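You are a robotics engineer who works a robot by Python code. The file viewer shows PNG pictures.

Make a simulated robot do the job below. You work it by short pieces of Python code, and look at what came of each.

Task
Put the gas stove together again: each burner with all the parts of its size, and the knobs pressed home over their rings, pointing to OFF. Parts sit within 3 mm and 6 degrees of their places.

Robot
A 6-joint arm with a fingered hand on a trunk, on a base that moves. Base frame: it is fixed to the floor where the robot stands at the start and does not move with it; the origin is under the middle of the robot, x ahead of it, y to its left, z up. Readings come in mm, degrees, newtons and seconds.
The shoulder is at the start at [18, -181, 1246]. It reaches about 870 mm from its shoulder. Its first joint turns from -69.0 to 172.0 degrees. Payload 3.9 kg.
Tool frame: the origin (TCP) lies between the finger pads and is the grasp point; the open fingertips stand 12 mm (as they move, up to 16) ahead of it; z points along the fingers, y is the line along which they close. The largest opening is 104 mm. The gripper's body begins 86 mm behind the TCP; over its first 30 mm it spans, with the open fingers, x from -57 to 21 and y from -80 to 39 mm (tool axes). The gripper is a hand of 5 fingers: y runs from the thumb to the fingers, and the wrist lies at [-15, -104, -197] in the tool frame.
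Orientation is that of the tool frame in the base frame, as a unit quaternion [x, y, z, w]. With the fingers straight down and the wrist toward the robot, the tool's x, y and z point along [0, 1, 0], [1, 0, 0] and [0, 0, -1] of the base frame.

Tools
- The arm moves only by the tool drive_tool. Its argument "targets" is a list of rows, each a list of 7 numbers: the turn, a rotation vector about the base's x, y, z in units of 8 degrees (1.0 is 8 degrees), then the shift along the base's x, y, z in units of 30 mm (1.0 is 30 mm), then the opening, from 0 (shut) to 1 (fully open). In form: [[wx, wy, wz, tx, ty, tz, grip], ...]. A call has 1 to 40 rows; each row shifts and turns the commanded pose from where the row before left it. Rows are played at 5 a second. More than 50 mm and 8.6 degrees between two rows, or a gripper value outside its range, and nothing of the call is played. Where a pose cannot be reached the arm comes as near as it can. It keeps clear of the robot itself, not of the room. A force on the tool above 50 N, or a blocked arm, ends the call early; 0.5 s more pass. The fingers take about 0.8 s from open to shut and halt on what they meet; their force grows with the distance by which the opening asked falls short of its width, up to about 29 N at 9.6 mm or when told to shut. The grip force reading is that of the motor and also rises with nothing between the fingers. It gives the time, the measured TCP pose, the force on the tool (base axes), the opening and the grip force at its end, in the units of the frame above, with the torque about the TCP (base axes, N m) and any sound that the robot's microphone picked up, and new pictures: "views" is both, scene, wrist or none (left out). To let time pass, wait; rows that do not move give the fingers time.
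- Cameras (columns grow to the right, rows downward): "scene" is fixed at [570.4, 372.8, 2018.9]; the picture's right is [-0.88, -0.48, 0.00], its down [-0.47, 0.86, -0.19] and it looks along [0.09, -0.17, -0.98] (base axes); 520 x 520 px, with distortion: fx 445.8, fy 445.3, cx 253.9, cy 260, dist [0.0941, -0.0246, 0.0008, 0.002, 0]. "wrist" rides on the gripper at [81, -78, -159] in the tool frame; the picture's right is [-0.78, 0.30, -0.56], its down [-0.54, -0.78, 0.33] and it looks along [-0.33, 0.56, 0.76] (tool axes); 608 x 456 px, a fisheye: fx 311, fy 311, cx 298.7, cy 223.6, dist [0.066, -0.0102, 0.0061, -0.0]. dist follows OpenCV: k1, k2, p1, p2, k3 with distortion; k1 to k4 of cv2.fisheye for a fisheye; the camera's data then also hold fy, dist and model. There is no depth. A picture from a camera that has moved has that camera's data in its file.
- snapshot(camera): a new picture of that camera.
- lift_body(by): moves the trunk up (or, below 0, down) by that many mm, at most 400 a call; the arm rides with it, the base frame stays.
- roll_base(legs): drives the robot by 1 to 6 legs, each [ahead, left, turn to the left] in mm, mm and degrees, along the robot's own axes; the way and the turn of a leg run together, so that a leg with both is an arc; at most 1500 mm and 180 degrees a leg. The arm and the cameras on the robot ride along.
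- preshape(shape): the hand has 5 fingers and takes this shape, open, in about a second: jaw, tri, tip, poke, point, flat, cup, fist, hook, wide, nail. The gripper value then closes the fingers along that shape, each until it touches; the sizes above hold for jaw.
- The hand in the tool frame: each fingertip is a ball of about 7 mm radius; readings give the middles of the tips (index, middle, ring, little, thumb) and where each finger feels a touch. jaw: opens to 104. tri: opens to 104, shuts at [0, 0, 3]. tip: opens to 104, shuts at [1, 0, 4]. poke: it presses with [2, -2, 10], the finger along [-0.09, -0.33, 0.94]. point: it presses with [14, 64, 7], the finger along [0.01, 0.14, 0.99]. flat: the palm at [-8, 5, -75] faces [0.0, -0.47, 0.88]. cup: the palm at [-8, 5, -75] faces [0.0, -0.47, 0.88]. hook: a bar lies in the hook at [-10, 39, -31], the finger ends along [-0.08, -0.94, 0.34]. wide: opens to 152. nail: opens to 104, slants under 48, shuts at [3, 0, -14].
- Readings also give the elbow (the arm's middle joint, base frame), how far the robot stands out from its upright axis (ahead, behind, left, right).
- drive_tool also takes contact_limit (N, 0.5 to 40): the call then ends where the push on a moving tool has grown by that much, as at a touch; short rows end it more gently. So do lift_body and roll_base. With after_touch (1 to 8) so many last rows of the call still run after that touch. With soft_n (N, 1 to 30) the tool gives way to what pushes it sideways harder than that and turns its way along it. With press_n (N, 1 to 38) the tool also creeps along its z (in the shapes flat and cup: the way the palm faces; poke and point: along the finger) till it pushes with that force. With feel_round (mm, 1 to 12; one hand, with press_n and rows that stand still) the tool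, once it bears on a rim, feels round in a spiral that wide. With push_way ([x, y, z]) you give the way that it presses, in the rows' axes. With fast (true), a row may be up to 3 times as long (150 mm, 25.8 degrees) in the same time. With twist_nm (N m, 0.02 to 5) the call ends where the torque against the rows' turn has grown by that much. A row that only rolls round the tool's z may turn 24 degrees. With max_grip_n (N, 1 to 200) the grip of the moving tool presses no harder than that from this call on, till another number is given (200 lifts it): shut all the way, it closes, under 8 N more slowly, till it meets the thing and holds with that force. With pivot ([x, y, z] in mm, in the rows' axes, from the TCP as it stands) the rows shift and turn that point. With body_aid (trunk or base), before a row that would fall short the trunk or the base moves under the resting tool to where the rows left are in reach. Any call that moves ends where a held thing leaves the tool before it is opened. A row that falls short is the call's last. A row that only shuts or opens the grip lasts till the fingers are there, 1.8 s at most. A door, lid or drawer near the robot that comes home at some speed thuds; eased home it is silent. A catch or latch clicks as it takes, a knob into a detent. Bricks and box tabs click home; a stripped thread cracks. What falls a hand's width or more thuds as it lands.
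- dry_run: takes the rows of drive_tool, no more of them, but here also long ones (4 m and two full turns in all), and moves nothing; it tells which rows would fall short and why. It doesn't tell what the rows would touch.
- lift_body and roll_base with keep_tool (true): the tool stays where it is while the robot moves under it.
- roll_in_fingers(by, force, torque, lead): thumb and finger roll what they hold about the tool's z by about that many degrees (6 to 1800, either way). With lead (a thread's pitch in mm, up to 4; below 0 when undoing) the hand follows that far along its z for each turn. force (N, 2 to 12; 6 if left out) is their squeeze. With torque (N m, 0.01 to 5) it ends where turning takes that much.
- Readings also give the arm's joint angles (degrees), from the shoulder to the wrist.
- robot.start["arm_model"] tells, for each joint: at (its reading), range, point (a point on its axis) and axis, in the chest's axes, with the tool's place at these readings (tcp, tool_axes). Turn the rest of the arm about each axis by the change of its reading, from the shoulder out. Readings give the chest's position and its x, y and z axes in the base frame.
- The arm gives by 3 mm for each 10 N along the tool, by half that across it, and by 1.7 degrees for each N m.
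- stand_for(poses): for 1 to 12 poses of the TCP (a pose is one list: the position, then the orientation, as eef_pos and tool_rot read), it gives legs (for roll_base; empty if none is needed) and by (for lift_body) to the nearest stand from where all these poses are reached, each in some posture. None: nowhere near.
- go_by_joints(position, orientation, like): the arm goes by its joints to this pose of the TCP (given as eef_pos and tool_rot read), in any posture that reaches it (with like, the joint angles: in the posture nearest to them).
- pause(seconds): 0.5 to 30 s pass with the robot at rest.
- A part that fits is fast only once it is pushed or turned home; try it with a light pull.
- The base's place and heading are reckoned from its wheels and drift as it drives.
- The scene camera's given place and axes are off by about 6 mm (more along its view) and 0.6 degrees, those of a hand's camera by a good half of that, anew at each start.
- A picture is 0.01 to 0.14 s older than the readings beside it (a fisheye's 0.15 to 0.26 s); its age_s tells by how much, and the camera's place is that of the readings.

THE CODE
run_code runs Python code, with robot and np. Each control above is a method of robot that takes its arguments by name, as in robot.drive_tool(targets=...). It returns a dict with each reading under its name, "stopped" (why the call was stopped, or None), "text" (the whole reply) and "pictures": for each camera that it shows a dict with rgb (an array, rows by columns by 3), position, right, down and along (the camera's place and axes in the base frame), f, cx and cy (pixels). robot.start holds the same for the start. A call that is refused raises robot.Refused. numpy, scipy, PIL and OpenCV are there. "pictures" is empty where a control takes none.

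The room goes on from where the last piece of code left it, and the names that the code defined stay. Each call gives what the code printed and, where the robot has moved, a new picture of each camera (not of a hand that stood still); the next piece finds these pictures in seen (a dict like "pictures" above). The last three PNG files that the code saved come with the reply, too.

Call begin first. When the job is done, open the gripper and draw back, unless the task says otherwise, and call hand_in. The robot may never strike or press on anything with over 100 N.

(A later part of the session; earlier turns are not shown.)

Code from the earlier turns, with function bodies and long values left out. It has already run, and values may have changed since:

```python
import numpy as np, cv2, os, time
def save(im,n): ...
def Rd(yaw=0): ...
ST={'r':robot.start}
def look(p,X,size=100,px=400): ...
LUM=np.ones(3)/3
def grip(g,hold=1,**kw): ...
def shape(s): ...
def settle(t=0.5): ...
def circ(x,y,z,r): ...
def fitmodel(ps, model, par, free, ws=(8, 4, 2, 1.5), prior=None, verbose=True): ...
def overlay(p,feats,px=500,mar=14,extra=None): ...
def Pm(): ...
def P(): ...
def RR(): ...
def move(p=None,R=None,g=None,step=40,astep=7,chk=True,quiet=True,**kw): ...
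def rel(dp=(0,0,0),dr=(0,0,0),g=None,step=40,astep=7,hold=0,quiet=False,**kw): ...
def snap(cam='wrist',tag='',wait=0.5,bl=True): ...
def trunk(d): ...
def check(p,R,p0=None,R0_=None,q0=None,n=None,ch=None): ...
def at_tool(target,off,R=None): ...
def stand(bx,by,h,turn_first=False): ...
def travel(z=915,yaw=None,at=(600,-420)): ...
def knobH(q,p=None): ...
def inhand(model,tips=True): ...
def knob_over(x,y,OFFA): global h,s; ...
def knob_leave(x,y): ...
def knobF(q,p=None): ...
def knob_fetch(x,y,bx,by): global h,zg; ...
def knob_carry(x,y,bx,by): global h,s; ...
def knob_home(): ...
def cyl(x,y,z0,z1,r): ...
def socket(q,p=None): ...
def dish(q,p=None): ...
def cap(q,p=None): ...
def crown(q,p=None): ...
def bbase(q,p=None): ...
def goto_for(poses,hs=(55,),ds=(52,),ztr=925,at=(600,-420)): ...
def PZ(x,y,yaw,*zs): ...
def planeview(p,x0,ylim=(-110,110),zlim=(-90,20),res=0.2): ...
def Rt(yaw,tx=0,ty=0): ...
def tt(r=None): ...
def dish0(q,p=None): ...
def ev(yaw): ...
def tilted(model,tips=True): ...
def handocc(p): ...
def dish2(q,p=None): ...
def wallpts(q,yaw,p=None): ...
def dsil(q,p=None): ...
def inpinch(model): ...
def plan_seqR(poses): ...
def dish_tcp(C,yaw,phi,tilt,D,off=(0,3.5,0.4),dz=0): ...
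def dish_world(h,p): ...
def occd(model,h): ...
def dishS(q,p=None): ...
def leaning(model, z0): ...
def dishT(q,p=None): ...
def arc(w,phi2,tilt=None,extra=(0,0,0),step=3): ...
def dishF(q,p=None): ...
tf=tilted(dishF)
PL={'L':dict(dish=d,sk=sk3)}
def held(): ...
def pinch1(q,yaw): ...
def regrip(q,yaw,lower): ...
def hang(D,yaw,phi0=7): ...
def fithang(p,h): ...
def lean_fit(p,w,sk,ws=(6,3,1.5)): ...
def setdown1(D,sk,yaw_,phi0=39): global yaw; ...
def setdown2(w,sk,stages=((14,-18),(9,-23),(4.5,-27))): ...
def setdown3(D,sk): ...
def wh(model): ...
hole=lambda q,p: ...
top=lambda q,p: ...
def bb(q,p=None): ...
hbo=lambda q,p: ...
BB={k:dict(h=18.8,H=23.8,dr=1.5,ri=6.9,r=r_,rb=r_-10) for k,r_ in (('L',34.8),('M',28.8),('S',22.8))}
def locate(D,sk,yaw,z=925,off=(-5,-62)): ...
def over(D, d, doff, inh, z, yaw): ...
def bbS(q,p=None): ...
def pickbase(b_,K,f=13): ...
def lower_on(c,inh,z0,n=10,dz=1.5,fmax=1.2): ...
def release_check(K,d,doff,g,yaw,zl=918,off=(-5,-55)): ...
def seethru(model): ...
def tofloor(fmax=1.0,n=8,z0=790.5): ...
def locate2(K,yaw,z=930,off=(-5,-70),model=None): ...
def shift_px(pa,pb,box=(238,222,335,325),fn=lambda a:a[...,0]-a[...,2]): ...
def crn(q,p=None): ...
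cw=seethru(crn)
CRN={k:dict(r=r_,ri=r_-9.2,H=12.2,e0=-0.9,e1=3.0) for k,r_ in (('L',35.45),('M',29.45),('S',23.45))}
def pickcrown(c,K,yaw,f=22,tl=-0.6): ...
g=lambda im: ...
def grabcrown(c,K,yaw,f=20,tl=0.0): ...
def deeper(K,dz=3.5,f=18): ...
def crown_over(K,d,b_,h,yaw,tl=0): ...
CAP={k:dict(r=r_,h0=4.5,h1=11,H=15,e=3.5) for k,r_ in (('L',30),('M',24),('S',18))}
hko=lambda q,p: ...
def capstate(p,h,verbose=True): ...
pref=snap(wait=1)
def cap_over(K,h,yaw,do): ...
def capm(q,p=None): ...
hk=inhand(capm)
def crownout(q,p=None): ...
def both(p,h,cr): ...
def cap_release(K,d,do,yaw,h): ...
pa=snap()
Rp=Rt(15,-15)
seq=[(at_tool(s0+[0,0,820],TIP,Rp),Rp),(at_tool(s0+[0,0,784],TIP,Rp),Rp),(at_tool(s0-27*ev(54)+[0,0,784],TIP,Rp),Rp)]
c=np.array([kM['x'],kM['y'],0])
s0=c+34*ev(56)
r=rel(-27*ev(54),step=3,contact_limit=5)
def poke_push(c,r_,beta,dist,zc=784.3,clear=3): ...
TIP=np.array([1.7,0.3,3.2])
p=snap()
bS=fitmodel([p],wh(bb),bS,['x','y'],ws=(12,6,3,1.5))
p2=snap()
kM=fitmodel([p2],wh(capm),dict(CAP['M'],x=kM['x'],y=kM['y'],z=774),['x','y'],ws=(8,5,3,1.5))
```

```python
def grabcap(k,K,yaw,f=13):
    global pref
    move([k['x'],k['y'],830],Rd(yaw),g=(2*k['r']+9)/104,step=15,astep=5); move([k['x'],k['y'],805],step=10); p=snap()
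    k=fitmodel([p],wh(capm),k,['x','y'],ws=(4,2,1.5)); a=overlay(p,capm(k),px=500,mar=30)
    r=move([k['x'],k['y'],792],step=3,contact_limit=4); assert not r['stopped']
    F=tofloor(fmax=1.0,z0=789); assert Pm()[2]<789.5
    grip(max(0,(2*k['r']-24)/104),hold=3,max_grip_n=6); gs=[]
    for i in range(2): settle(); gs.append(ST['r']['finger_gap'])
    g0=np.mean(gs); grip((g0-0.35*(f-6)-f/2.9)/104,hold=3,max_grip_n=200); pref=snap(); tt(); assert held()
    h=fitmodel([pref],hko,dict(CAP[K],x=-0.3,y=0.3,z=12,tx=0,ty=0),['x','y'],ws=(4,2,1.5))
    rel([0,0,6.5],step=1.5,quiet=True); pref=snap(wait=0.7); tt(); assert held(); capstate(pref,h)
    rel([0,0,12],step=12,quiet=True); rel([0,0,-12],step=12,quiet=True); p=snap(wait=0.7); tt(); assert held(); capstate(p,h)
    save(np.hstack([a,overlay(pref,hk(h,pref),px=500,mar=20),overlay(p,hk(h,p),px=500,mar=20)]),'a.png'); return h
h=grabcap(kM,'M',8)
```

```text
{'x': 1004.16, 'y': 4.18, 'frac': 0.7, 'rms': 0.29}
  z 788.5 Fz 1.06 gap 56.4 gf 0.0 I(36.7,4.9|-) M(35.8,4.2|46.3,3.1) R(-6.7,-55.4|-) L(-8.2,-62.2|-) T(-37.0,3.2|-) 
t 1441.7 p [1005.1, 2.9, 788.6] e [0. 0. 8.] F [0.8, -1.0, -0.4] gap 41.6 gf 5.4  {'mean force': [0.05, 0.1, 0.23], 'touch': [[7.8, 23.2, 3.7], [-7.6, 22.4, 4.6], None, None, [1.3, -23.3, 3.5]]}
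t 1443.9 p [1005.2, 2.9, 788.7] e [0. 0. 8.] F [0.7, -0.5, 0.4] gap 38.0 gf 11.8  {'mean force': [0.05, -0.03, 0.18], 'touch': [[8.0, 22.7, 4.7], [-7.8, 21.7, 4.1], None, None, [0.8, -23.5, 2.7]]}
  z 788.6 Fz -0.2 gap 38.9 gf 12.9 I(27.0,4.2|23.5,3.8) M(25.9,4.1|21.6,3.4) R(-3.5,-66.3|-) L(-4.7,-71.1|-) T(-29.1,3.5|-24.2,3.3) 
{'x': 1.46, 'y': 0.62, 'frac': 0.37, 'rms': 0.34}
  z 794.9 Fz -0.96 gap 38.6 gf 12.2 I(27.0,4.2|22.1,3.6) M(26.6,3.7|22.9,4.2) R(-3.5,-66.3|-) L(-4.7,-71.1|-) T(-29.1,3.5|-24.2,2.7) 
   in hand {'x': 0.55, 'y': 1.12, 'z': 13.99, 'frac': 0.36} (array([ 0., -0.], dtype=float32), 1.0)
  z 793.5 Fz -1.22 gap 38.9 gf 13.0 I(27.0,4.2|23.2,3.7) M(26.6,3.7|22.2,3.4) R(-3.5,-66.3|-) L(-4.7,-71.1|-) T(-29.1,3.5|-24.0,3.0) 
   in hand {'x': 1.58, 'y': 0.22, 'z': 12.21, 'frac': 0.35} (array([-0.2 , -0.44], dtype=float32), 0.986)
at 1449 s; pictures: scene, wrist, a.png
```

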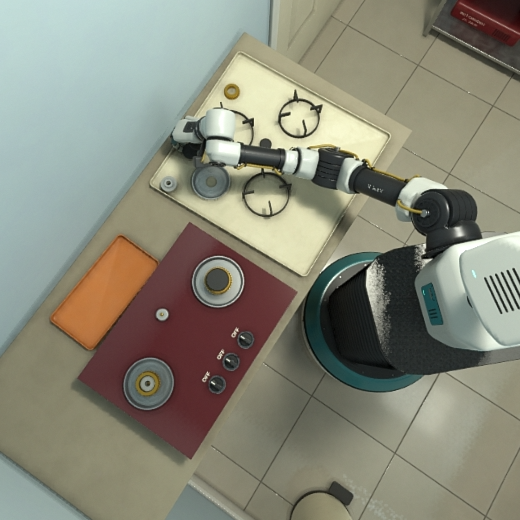

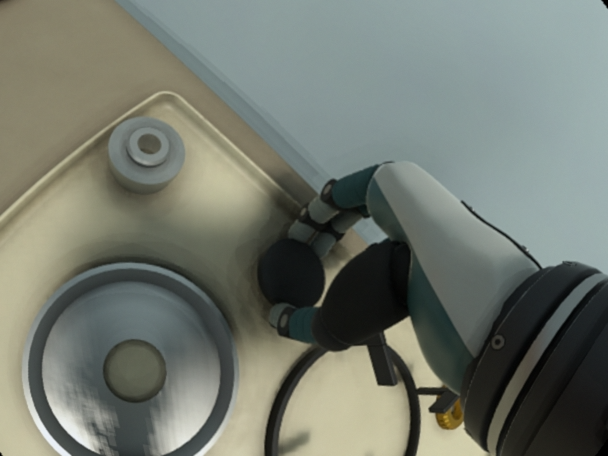

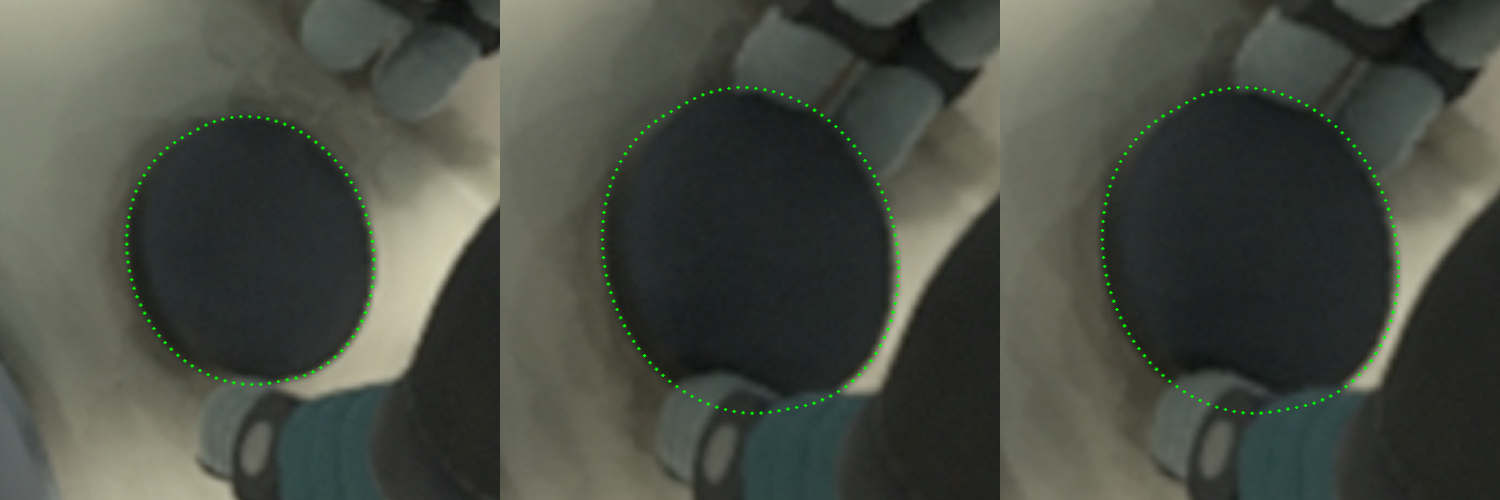

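```python
rel([-10,0,0],step=5,quiet=True)
for k in range(8):
    rel([0,0,-1.2],step=1.2,quiet=True); settle()
    if ST['r']['mean force'][2]>0: break
tt(); c=P()+RR()@[h['x'],h['y'],12]
grip(0.55,hold=2); rel([0,0,20],step=8,quiet=True)
h=grabcap(dict(kM,x=c[0],y=c[1]),'M',8)
```

```text
z 788.9 Fz 0.82 gap 38.7 gf 12.1 I(27.0,4.0|23.3,4.7) M(26.4,4.0|21.5,3.2) R(-3.5,-66.3|-) L(-4.7,-71.1|-) T(-29.1,3.5|-23.3,3.3) 
t 1457.4 p [992.9, 3.6, 787.6] e [0. 0. 8.] F [0.6, -0.1, -1.0] gap 57.9 gf 0.1  {'mean force': [0.14, -0.06, 0.45]}
{'x': 994.76, 'y': 4.94, 'frac': 0.74, 'rms': 0.23}
  z 785.6 Fz 1.55 gap 57.9 gf 0.0 I(35.6,3.9|-) M(36.2,3.7|35.4,12.5) R(-6.9,-54.8|-) L(-7.7,-62.3|-) T(-36.7,2.4|-) 
t 1469.1 p [994.8, 4.0, 785.4] e [0. 0. 8.] F [1.4, -0.2, 0.1] gap 41.5 gf 5.9  {'mean force': [0.21, -0.01, 1.38], 'touch': [[7.4, 23.1, 4.7], [-7.6, 23.3, 5.1], None, None, [0.5, -24.0, 2.8]]}
t 1471.2 p [994.6, 4.2, 785.6] e [0. 0. 8.] F [0.1, 0.9, 0.0] gap 38.3 gf 10.7  {'mean force': [0.28, -0.08, 0.38], 'touch': [[6.6, 23.2, 5.7], [-6.6, 21.8, 4.4], None, None, [1.1, -25.2, 3.2]]}
  z 785.6 Fz 0.47 gap 38.3 gf 10.5 I(25.8,4.7|22.7,4.8) M(26.5,4.2|21.5,4.1) R(-4.5,-65.2|-) L(-5.8,-70.6|-) T(-29.7,3.1|-25.3,3.4) 
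{'x': -0.76, 'y': 0.46, 'frac': 0.37, 'rms': 0.22}
  z 791.5 Fz -0.94 gap 37.2 gf 9.1 I(25.3,4.4|22.2,5.2) M(26.5,4.2|20.9,4.2) R(-4.5,-65.2|-) L(-5.8,-70.6|-) T(-29.7,3.1|-24.6,3.1) 
   in hand {'x': -0.03, 'y': -0.25, 'z': 10.67, 'frac': 0.34} (array([0., 0.], dtype=float32), 1.0)
  z 791.4 Fz -0.96 gap 37.9 gf 11.1 I(26.1,4.1|21.7,4.3) M(27.0,4.1|20.5,3.8) R(-4.5,-65.2|-) L(-5.8,-70.6|-) T(-29.5,3.2|-23.7,3.6) 
   in hand {'x': -0.98, 'y': 0.87, 'z': 12.51, 'frac': 0.36} (array([ 0.  , -0.08], dtype=float32), 0.993)
at 1476 s; pictures: scene, wrist, a.png
```

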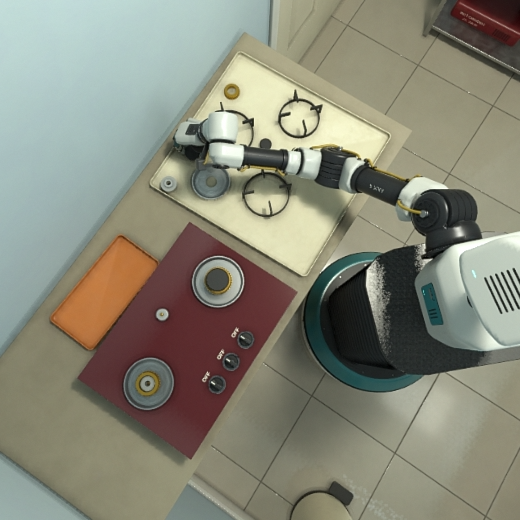

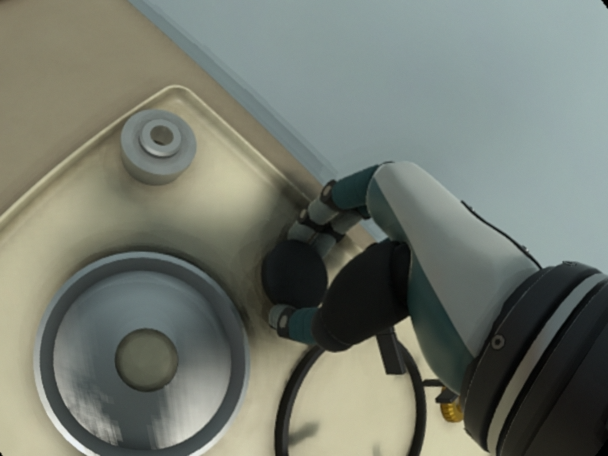

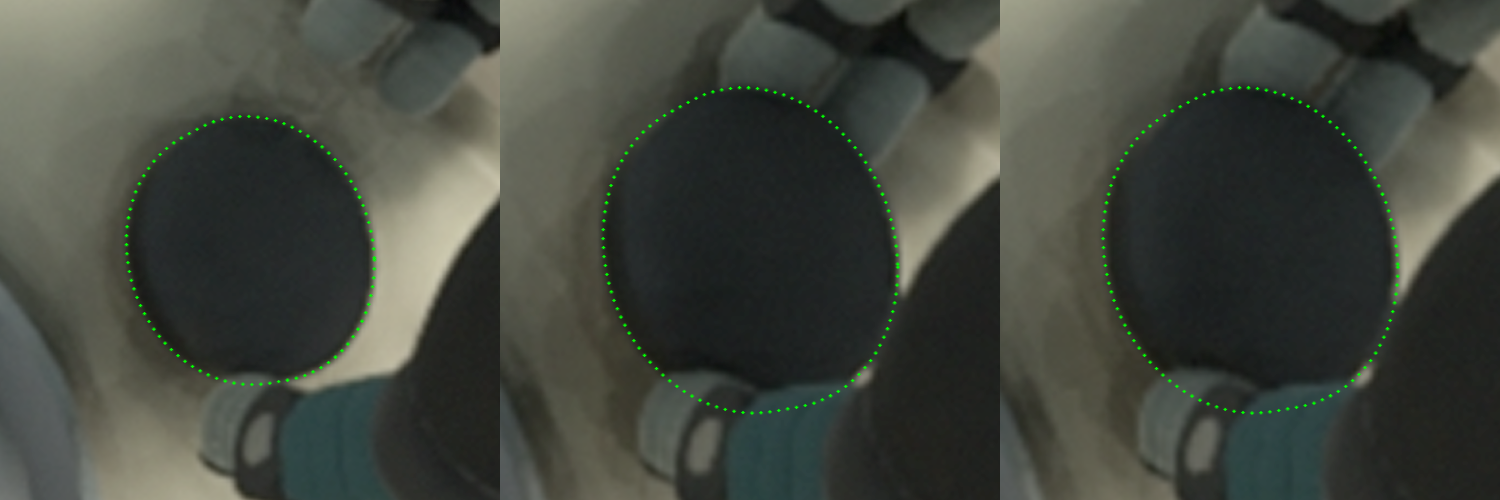

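```python
def cap_over(K,h,yaw,do,d=None):
    d=d or PL[K]['dish']; R=Rd(yaw); off=lambda h:[h['x'],h['y'],12]
    move(at_tool([d['x']-do[0],d['y']-do[1],902],off(h),R),R,step=10)
    for k in range(3):
        move(at_tool([d['x']-do[0],d['y']-do[1],887],off(h),R),R,step=5 if k==0 else 3); p=snap()
        h2=fitmodel([p],hko,dict(h,z=12),['x','y'],ws=(3,2,1.5))
        if h2['frac']>0.15: h=h2
        d=fitmodel([p],tf,d,['x','y','z'],ws=(5,3,1.5))
        e_=np.array([d['x']-do[0],d['y']-do[1],0])-(P()+RR()@off(h)); print('off',e_[:2].round(2))
        if np.hypot(*e_[:2])<0.7: break
    occ=hk(h,p)[0]['c']+handocc(p)
    cr=fitmodel([p],lambda q,p:[dict(f,occ=occ) for f in crownout(q)],dict(CRN[K],x=d['x']-do[0],y=d['y']-do[1],z=d['z']+20.9),['x','y'],ws=(3,2,1.5),prior=dict(x=2,y=2))
    save(overlay(p,hk(h,p)+tf(d,p)+crownout(cr),px=800,mar=15),'a.png'); return d,h,cr
move([990,8,845],step=8); move([930,20,850],step=12); tt(); assert held()
trunk(52); p=snap(); tt(); assert held(); capstate(p,h)
travel(930,at=(640,-420)); tt(); assert held()
stand(0,200,65,False); tt(); assert held()
yaw=45
d,p=locate2('M',yaw,z=930,off=(-5,-62)); capstate(p,h)
cr=fitmodel([p],cw,dict(CRN['M'],x=d['x']+0.4,y=d['y']-1.1,z=d['z']+20.9),['x','y'],ws=(3,2,1.5))
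do=np.array([d['x']-cr['x'],d['y']-cr['y']]); print(do)
d,h,cr=cap_over('M',h,yaw,do,d)
```

```text
z 849.2 Fz -1.0 gap 37.9 gf 11.1 I(26.1,4.1|21.8,4.6) M(27.0,4.1|20.7,4.7) R(-4.5,-65.2|-) L(-5.8,-70.6|-) T(-29.5,3.2|-23.9,3.2) 
trunk 52 t 1482.1 p [930.6, 20.7, 850.1] e [-0.1 -0.1  7.9] F [0.2, -0.3, -0.3] gap 38.9 gf 12.0  {'mean force': [0.03, -0.09, -1.4], 'touch': [[7.1, 21.5, 4.0], [-6.9, 22.3, 3.8], None, None, [-0.3, -24.3, 3.4]]}
  z 849.6 Fz -1.41 gap 38.4 gf 12.0 I(26.1,4.1|22.0,3.7) M(26.1,3.6|22.1,4.0) R(-4.5,-65.2|-) L(-5.8,-70.6|-) T(-29.2,3.1|-23.9,2.6) 
   in hand {'x': -0.74, 'y': 0.33, 'z': 11.3, 'frac': 0.38} (array([0.96, 0.09], dtype=float32), 0.903)
  z 930.6 Fz -1.7 gap 38.7 gf 13.1 I(26.1,4.1|22.1,3.9) M(25.7,2.7|21.5,3.7) R(-4.5,-65.2|-) L(-5.8,-70.6|-) T(-29.2,3.1|-24.0,2.5) 
base [ -4.5 205.6  65.4] t 1488.7 p [647.9, 609.8, 930.8] e [ 0.  -0.1 60.3] F [0.3, -0.3, -0.9] gap 37.9 gf 10.8  {'touch': [[6.8, 21.2, 4.5], [-6.7, 21.6, 4.4], None, None, [0.1, -25.4, 2.9]]}
  z 930.9 Fz -1.28 gap 37.9 gf 10.9 I(26.1,4.1|22.2,3.8) M(26.1,3.6|21.6,3.9) R(-4.5,-65.2|-) L(-5.8,-70.6|-) T(-30.2,2.5|-25.2,3.6) 
{'x': 734.77, 'y': 614.5, 'z': 849.21, 'frac': 1.0, 'rms': 0.14}
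   in hand {'x': -1.44, 'y': 1.02, 'z': 13.66, 'frac': 0.39} (array([-0.33, -0.37], dtype=float32), 0.796)
{'x': 734.69, 'y': 613.07, 'frac': 0.55, 'rms': 0.38}
[0.07 1.42]
{'x': 0.74, 'y': 1.09, 'frac': 0.25, 'rms': 0.41}
{'x': 736.82, 'y': 613.32, 'z': 849.52, 'frac': 0.69, 'rms': 0.16}
off [ 2.92 -2.25]
{'x': 0.83, 'y': 0.98, 'frac': 0.12, 'rms': 0.51}
{'x': 737.0, 'y': 612.98, 'z': 849.38, 'frac': 0.69, 'rms': 0.15}
off [-0.01  0.22]
{'x': 737.04, 'y': 611.42, 'frac': 0.42, 'rms': 0.36}
at 1497 s; pictures: scene, wrist, a.png
```

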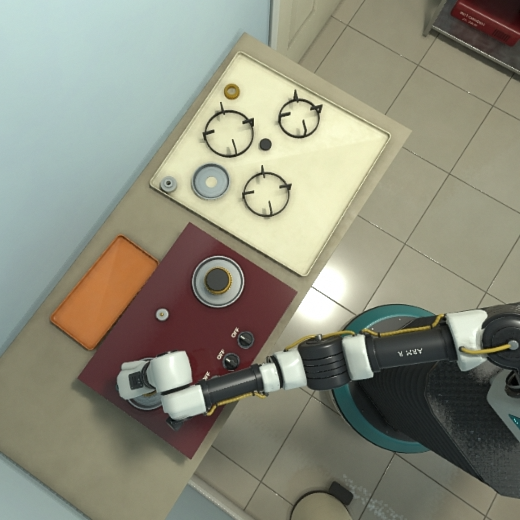

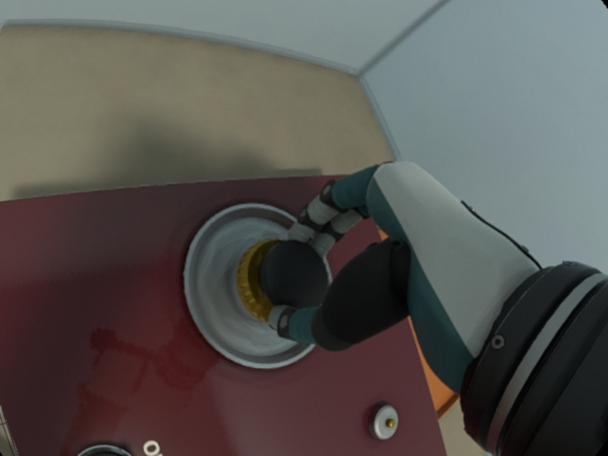

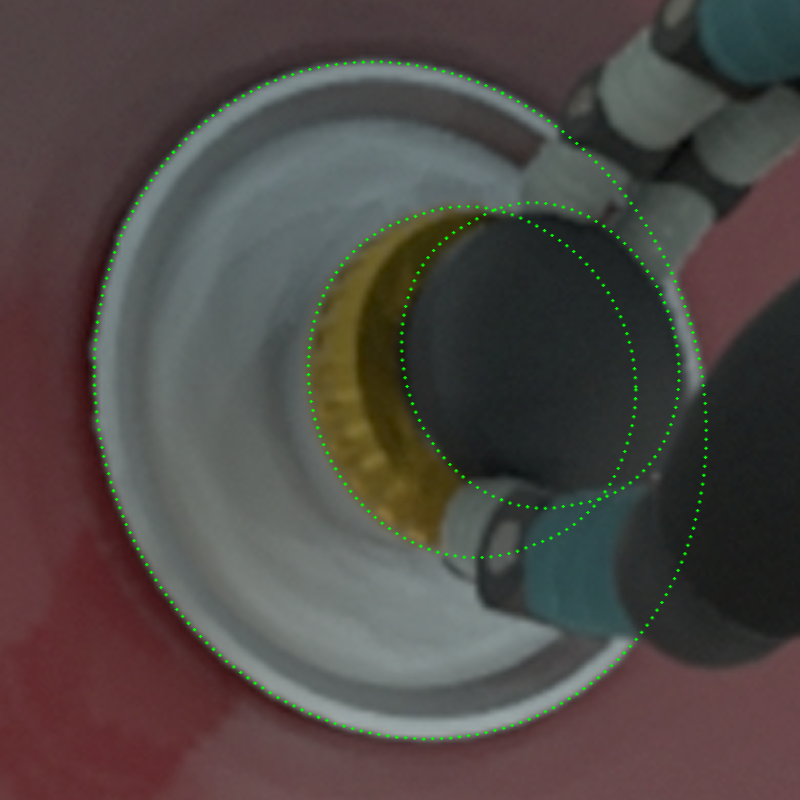

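```python
h=dict(h,x=-0.4,y=0.3)
lower_on([cr['x'],cr['y']],(h['x'],h['y']),897,n=8,dz=1.0,fmax=0.8)
d=cap_release('M',d,do,yaw,h)
```

```text
[736.5 611.5 896. ] [737.2 611.1 895. ] [0.39, -0.02, -1.2]
[736.5 611.5 895. ] [737.9 612.5 894.6] [-0.08, 0.31, -0.97]
[736.5 611.5 894. ] [737.7 612.3 894. ] [0.17, 0.47, -1.06]
[736.5 611.5 893. ] [735.9 611.7 893.3] [0.51, -0.06, 1.81]
  z 893.3 Fz 1.81 gap 38.6 gf 11.1 I(26.1,4.1|22.3,4.0) M(26.1,3.6|22.6,6.4) R(-4.5,-65.2|-) L(-5.8,-70.6|-) T(-29.4,2.8|-23.8,3.6) 
t 1503.2 p [735.7, 611.7, 893.0] e [ 0.  -0.1 45.1] F [1.1, 0.4, 2.1] gap 39.8 gf 7.0  {'mean force': [0.37, 0.15, 2.33], 'touch': [[6.5, 21.5, 3.8], [-8.0, 23.0, 7.3], None, None, [1.1, -23.8, 2.7]]}
t 1503.8 p [734.4, 610.5, 892.4] e [ 0.   0.  45.1] F [-0.6, -0.7, 2.4] gap 42.8 gf 0.0  {'mean force': [-0.24, -0.14, 2.33], 'touch': [None, [-7.3, 24.2, 7.9], None, None, [0.8, -25.2, 4.4]]}
t 1505.6 p [736.4, 612.4, 892.8] e [ 0.2  0.1 45.1] F [-0.7, 0.7, -0.1] gap 43.8 gf 2.1  {'mean force': [-0.3, -0.27, 0.81], 'touch': [[5.6, 23.2, 3.6], [-6.7, 22.6, 3.3], None, None, [0.4, -23.8, 2.8]]}
  z 892.8 Fz 0.81 gap 43.8 gf 2.1 I(28.1,3.9|23.2,3.6) M(27.5,3.6|22.6,3.3) R(-7.3,-59.0|-) L(-7.7,-65.0|-) T(-30.4,2.6|-23.8,2.8) 
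t 1506.7 p [736.5, 612.3, 893.3] e [ 0.2  0.1 45.1] F [-0.4, 0.7, -0.3] gap 55.4 gf 0.1  {'mean force': [-0.06, 0.26, -0.15]}
{'x': 736.34, 'y': 612.46, 'z': 849.17, 'frac': 1.0, 'rms': 0.11}
{'x': 736.44, 'y': 611.66, 'frac': 0.93, 'rms': 0.29}
{'x': 736.4, 'y': 611.18, 'frac': 0.62, 'rms': 0.36}
at 1511 s; pictures: scene, wrist, a.png
```

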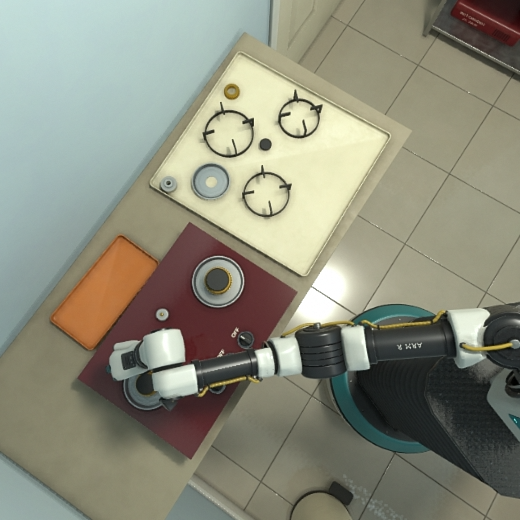

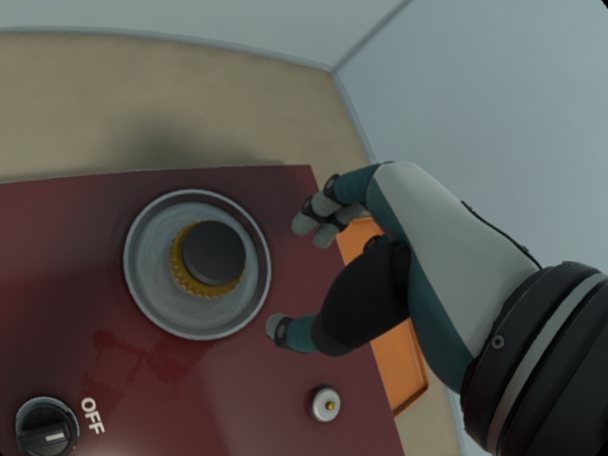

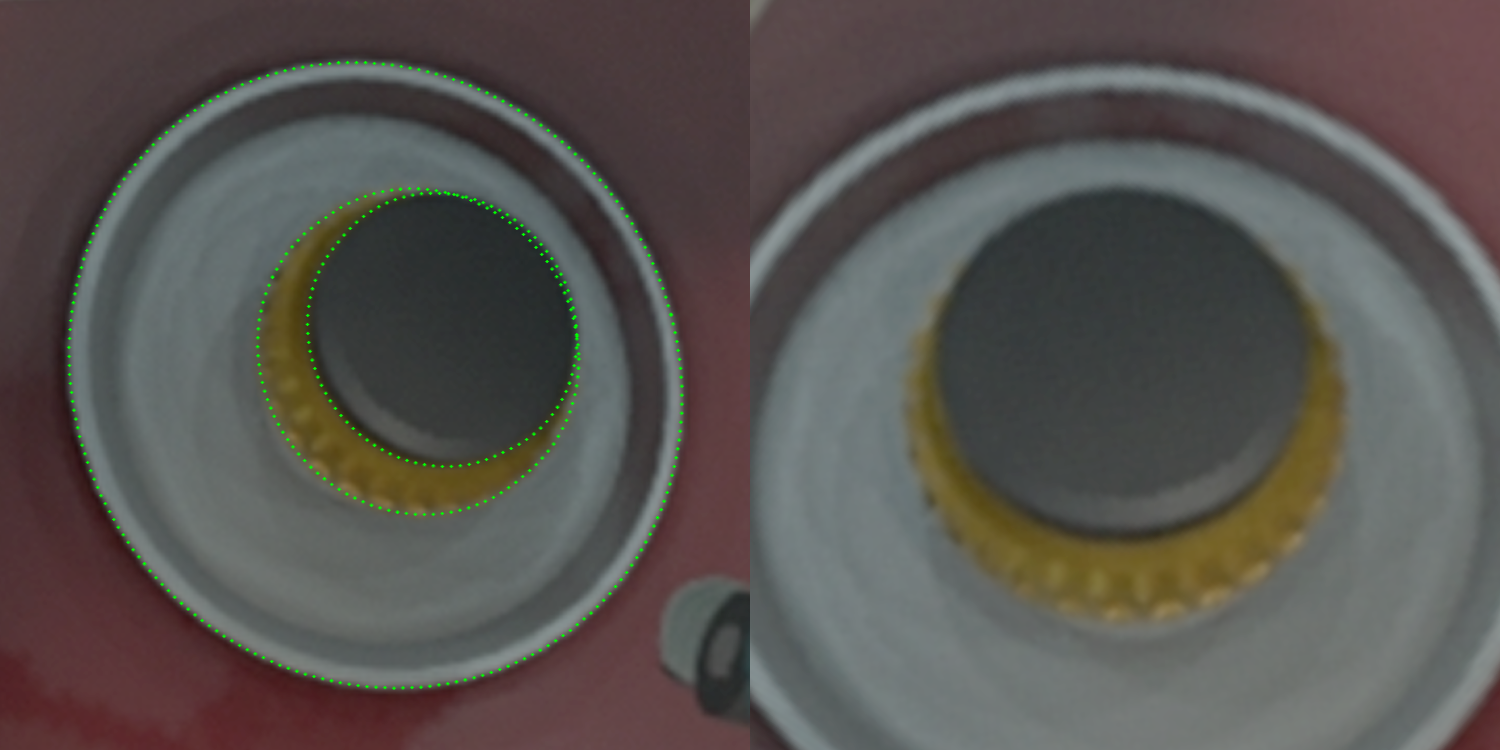

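```python
Rv=Rt(50,-32); cM_=np.array([d['x'],d['y'],872.])
tv=np.array([730,485,915.])
print(check(tv,Rv))
move(tv+[0,0,15],Rv,step=15,astep=5); move(tv,step=8); p=snap(); print(p['position'],ST['r']['elbow'])
d2=fitmodel([p],tf,d,['x','y','z'],ws=(4,2,1.5))
k=fitmodel([p],wh(capm),dict(CAP['M'],x=d2['x'],y=d2['y']-0.8,z=d2['z']+28.6),['z'],ws=(4,2,1.5))
save(np.hstack([overlay(p,tf(d2,p)+capm(k)+crownout(dict(CRN['M'],x=d2['x'],y=d2['y']-1.2,z=d2['z']+20.9)),px=750,mar=10),g(look(p,cM_,130,750))]),'a.png')
```

```text
(np.True_, (48, 64, 49), array([  7.5 ,  51.66,   0.  ,  91.03,  20.34, -29.74,  33.78]))
[ 565.82  418.91 1006.31] [425.7, 79.0, 990.1]
{'x': 736.42, 'y': 614.09, 'z': 848.95, 'frac': 0.82, 'rms': 0.14}
{'z': 876.38, 'frac': 0.85, 'rms': 0.41}
at 1514 s; pictures: scene, wrist, a.png
```

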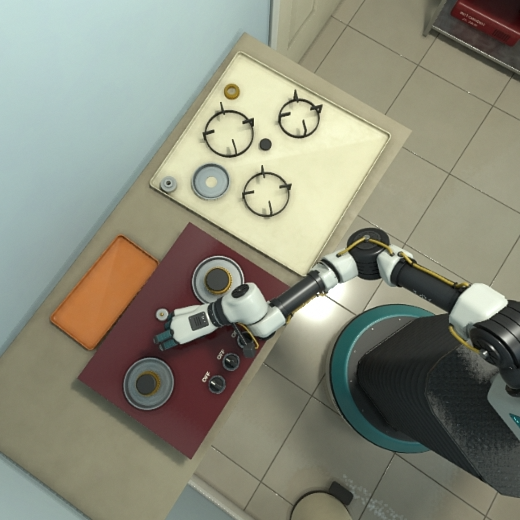

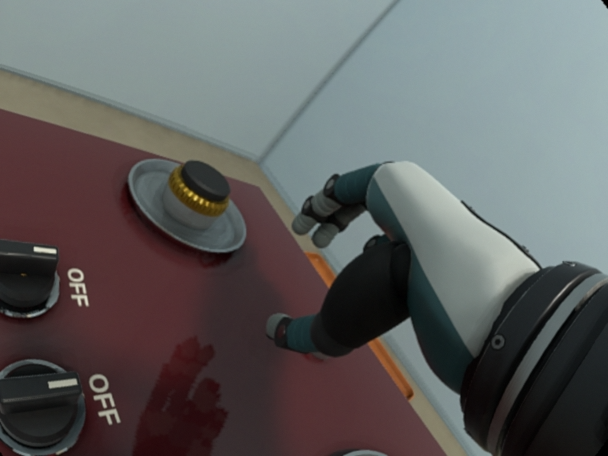

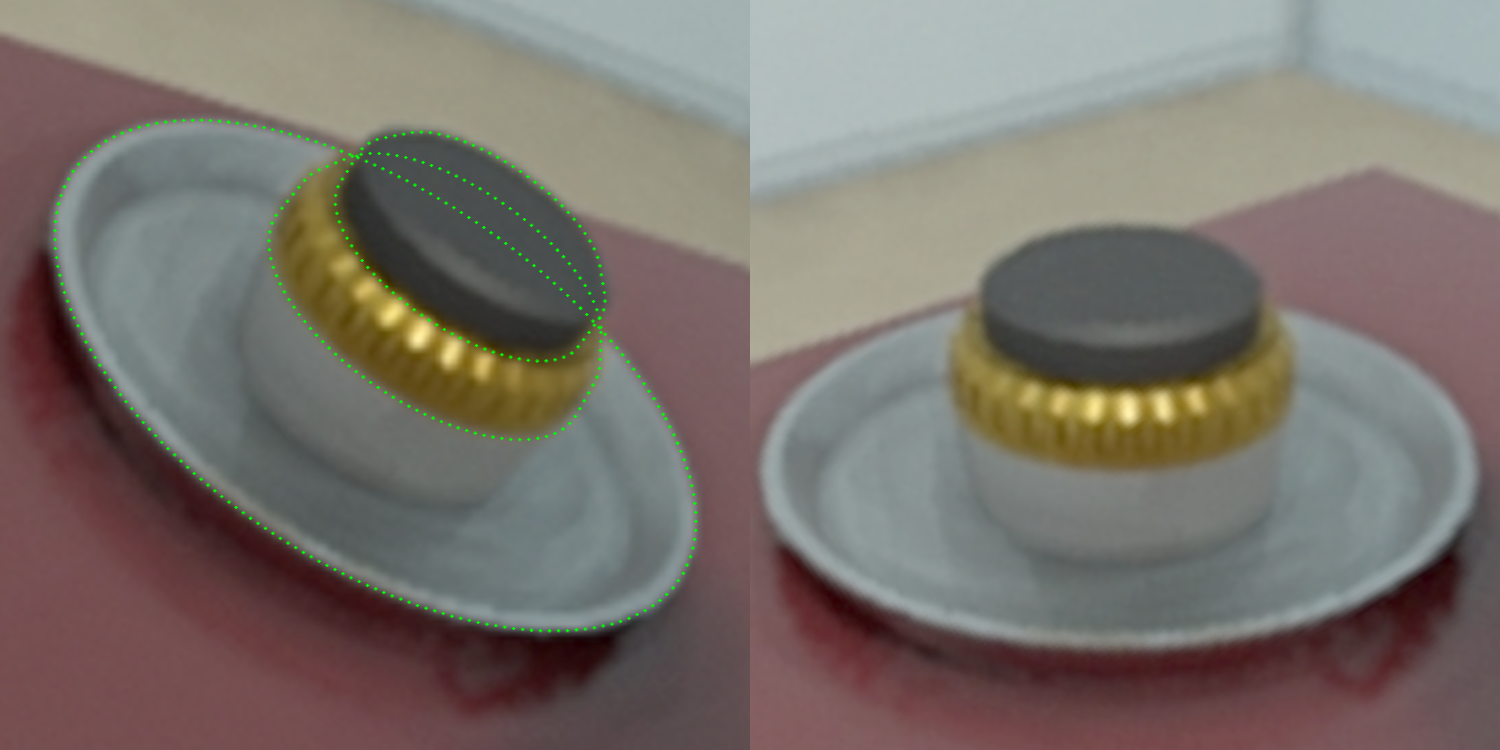

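```python
move([720,470,945],Rd(50),step=15,astep=6); travel(945,at=(640,-400)); stand(20,80,36,True)
move([755,-75,885],Rd(0),g=0.25,step=25,astep=6); ga=snap()
move([740,-60,860],Rt(0,-25),step=15,astep=5); gb=snap()
move([800,-30,865],Rd(45),step=15,astep=6); gc=snap()
move([690,-30,850],Rt(-25,-10),step=15,astep=6); gd=snap()
cg=np.array([750,8,795.])
save(np.vstack([np.hstack([g(look(q_,cg,190,700)) for q_ in (ga,gb)]),np.hstack([g(look(q_,cg,190,700)) for q_ in (gc,gd)])]),'a.png')
```

```text
base [20.7 77.6 35.9] t 1521.9 p [772.9, 129.0, 945.3] e [-0.1 -0.2 30.9] F [0.2, 0.2, 0.0] gap 55.8 gf 0.2
at 1534 s; pictures: scene, wrist, a.png
```

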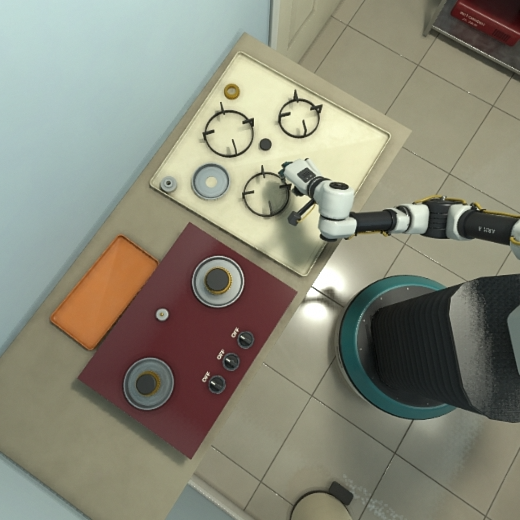

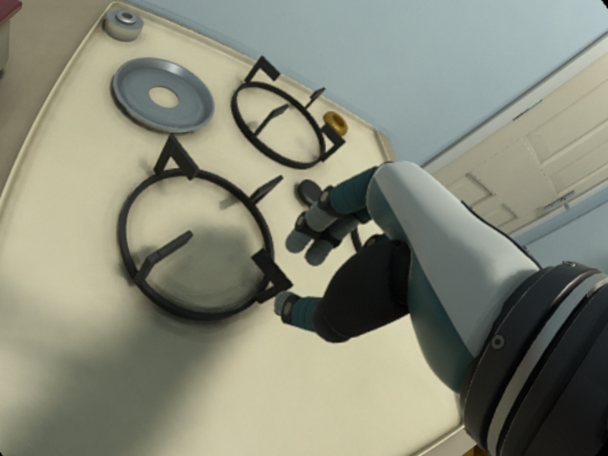

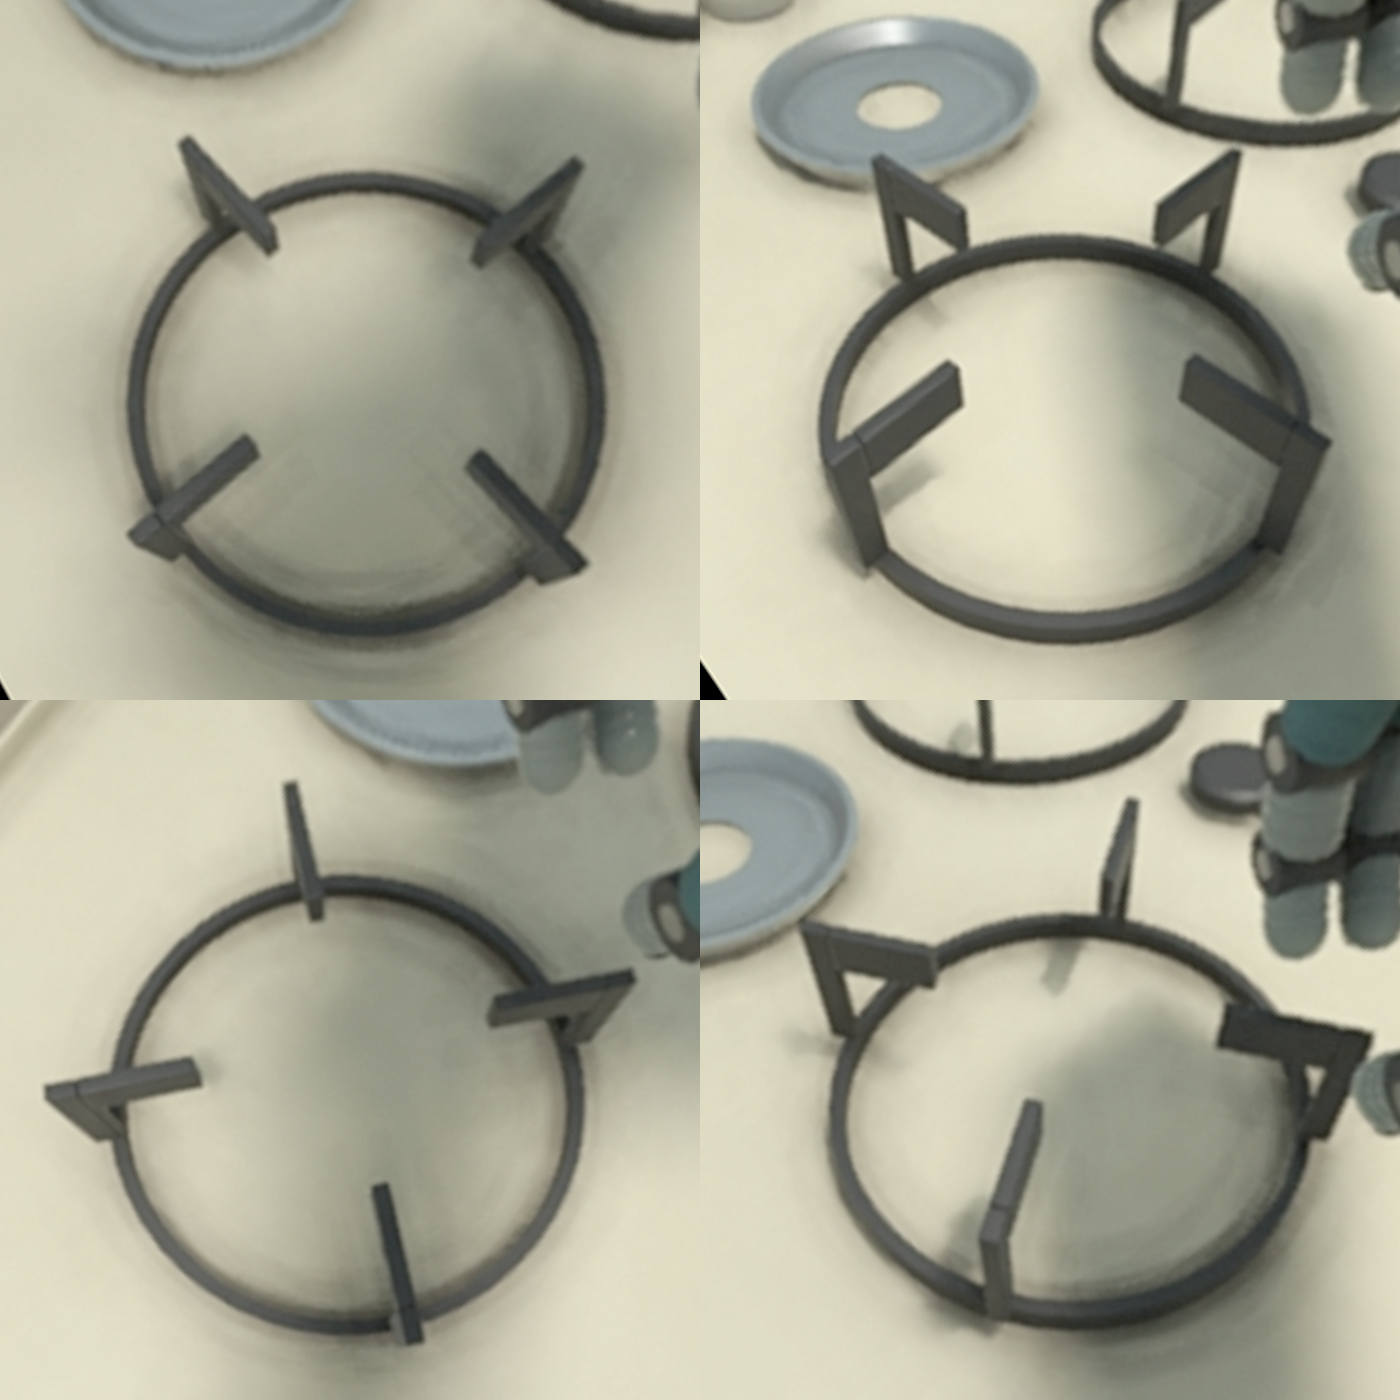

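```python
def pbox(x,y,z,a,r0,r1,z0,z1,t):
    e=ev(a); n=ev(a+90)
    return np.array([[x,y,z]+r*e+s*t/2*n+[0,0,zz] for r in (r0,r1) for s in (-1,1) for zz in (z0,z1)],float)
def grate(q,p=None):
    x,y,z=q['x'],q['y'],q['z']; pol=np.array(q.get('pol',LUM))
    pr=[[pbox(x,y,z,q['a']+90*k,q['p0'],q['p1'],q['hr'],q['H'],q['t']),pbox(x,y,z,q['a']+90*k,q['b0'],q['p1'],q['H']-q['hb'],q['H'],q['t'])] for k in range(4)]
    al=[c for cc in pr for c in cc]
    return [dict(c=[cyl(x,y,z,z+q['hr'],q['ro'])],pol=pol,thr=4,occ=al),dict(c=[circ(x,y,z+q['hr'],q['ri'])],pol=-pol,thr=4,occ=al),dict(c=[circ(x,y,z,q['ri'])],pol=-pol,thr=4,occ=al)]+[dict(c=cc,pol=pol,thr=4) for cc in pr]
gw=seethru(grate)
g0=dict(x=750,y=8,z=774,a=42,ro=68.5,ri=64,hr=6,p0=62,p1=70,b0=33,H=46,hb=14,t=4)
gq=fitmodel([ga,gb,gc,gd],gw,g0,['x','y','a','H'],ws=(10,6,4))
gq=fitmodel([ga,gb,gc,gd],gw,gq,['x','y','a','H','ro','ri','hr','p0','p1','b0','hb','t'],ws=(5,3,2,1.5))
save(np.vstack([np.hstack([overlay(q_,grate(gq),px=700) for q_ in (ga,gb)]),np.hstack([overlay(q_,grate(gq),px=700) for q_ in (gc,gd)])]),'a.png')
```

```text
{'x': 744.74, 'y': 4.68, 'a': 41.31, 'H': 52.81, 'frac': 0.22, 'rms': 0.52}
{'x': 744.15, 'y': 4.8, 'a': 41.36, 'H': 53.33, 'ro': 67.2, 'ri': 63.81, 'hr': 9.28, 'p0': 64.09, 'p1': 71.05, 'b0': 36.47, 'hb': 13.29, 't': 3.81, 'frac': 0.34, 'rms': 0.47}
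at 1534 s; pictures: a.png
```

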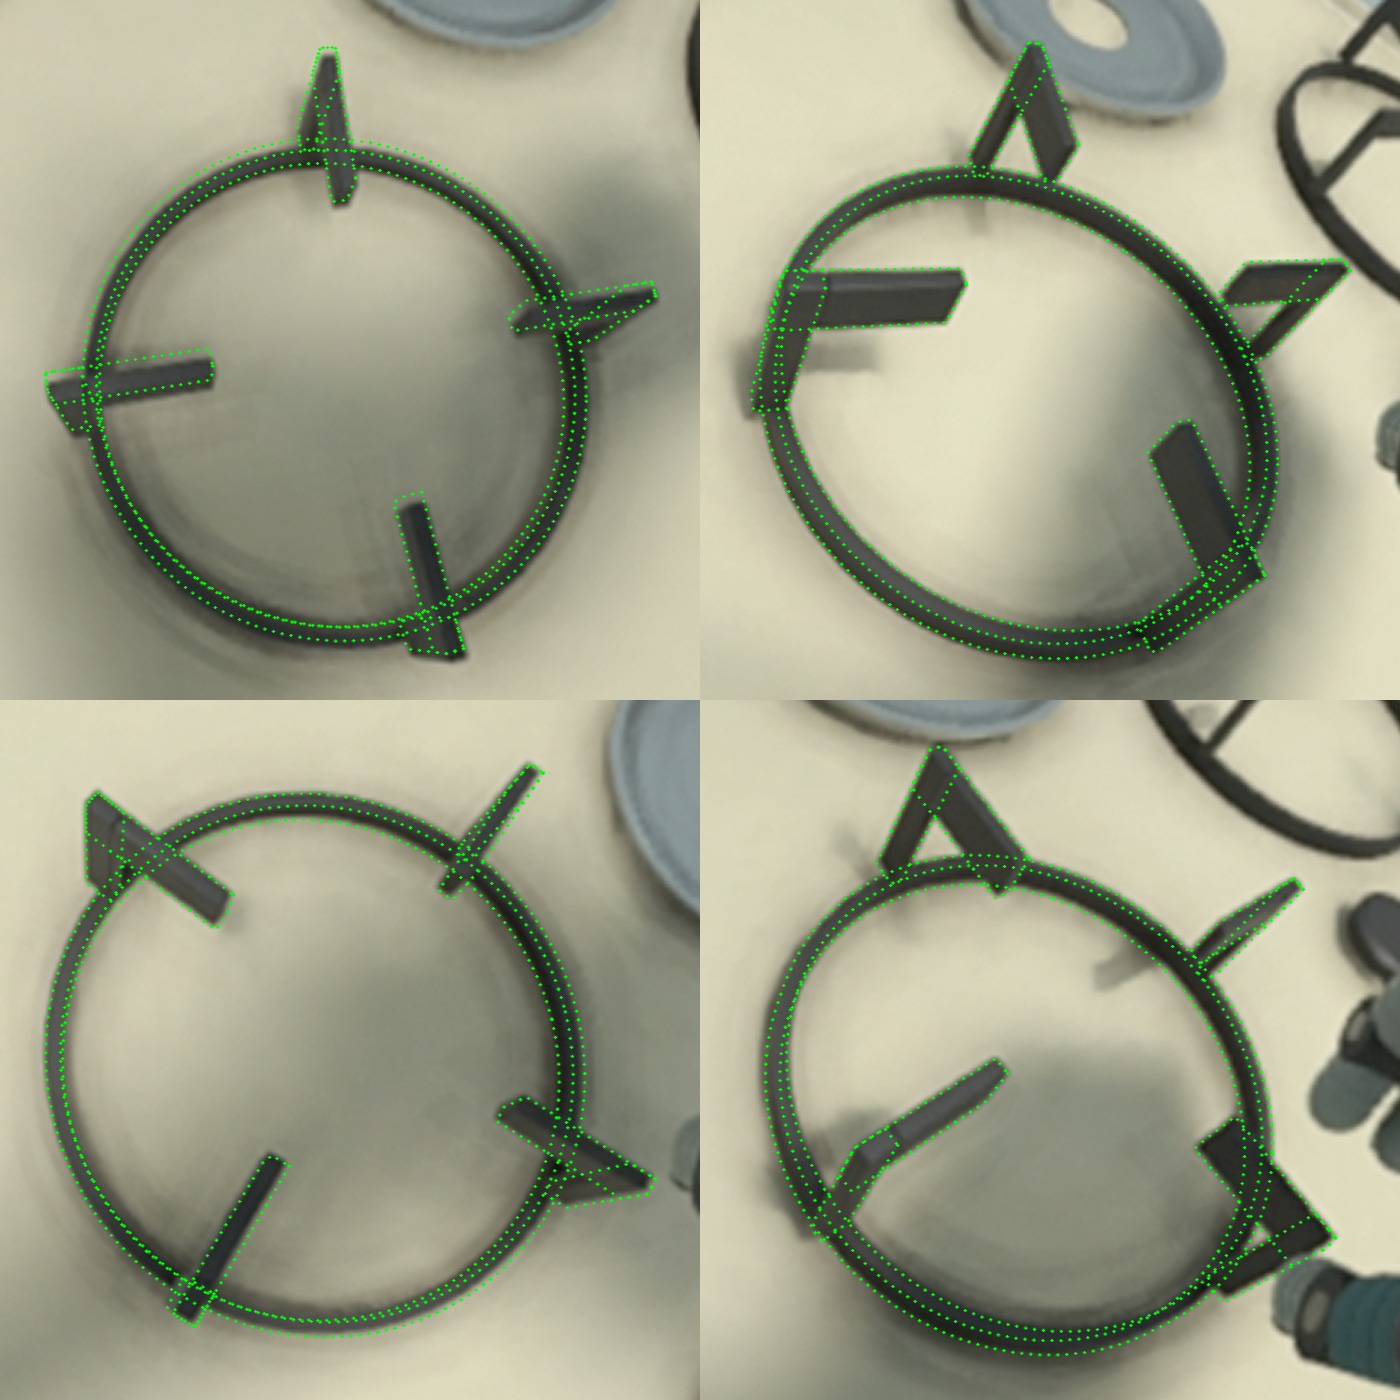

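```python
GR={'M':{k:float(gq[k]) for k in ('H','hb','t')}}; GR['M'].update(ro=67.4,ri=63.5,hr=8.6,p0=63.8,p1=71.0,b0=36.5)
for k,dr in (('L',6),('S',-6)): GR[k]={kk:(v+dr if kk in('ro','ri','p0','p1','b0') else v) for kk,v in GR['M'].items()}
yaw=41.4; Rg=Rt(yaw,-6.5)
cg=np.array([gq['x'],gq['y'],774.]); mid=cg-53.75*ev(yaw)+[0,0,44.5]
move([700,-30,875],Rt(0,-6.5),step=15,astep=6); move(mid+[0,0,50],Rg,step=15,astep=6)
shape('tip')
for g_ in (0.42,0.30,0.42):
    grip(g_,hold=2); T=[]
    for k in range(1): settle(); T.append(ST['r']['fingertips'])
    print(np.mean(T,0).round(1).tolist())
p=snap()
g1=fitmodel([p],gw,dict(gq,**GR['M']),['x','y','a'],ws=(4,2,1.5))
save(overlay(p,grate(g1),px=900),'a.png')
```

```text
t 1538.3 p [704.2, -30.9, 869.6] e [-0.2 -6.6 41.4] F [0.1, -0.1, -0.1] gap 95.1 gf 0.0  
t 1540.0 p [704.2, -30.9, 869.6] e [-0.2 -6.6 41.4] F [-0.2, 0.6, -0.3] gap 42.2 gf 0.0  {'mean force': [-0.09, 0.0, -0.03]}
[[0.3, 28.9, 4.5], [-8.3, -3.8, -46.9], [-25.3, -6.5, -56.2], [-36.3, -6.8, -61.9], [-0.4, -29.3, 3.2]]
t 1541.7 p [704.2, -30.9, 869.6] e [-0.2 -6.6 41.4] F [0.5, -0.1, -0.1] gap 28.9 gf 0.1  {'mean force': [-0.07, 0.13, 0.01]}
[[0.0, 22.2, 4.2], [-8.3, -3.8, -46.9], [-24.7, -6.6, -54.4], [-36.3, -6.8, -61.9], [-0.1, -22.7, 2.2]]
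t 1543.2 p [704.2, -30.9, 869.6] e [-0.2 -6.6 41.4] F [-0.3, 0.8, -1.0] gap 41.9 gf 0.1  {'mean force': [-0.23, -0.02, 0.12]}
[[0.7, 28.9, 3.4], [-8.3, -3.8, -46.9], [-24.7, -6.6, -54.4], [-36.3, -6.8, -61.9], [0.4, -30.4, 3.0]]
{'x': 744.84, 'y': 6.26, 'a': 41.35, 'frac': 0.48, 'rms': 0.3}
at 1544 s; pictures: scene, wrist, a.png
```

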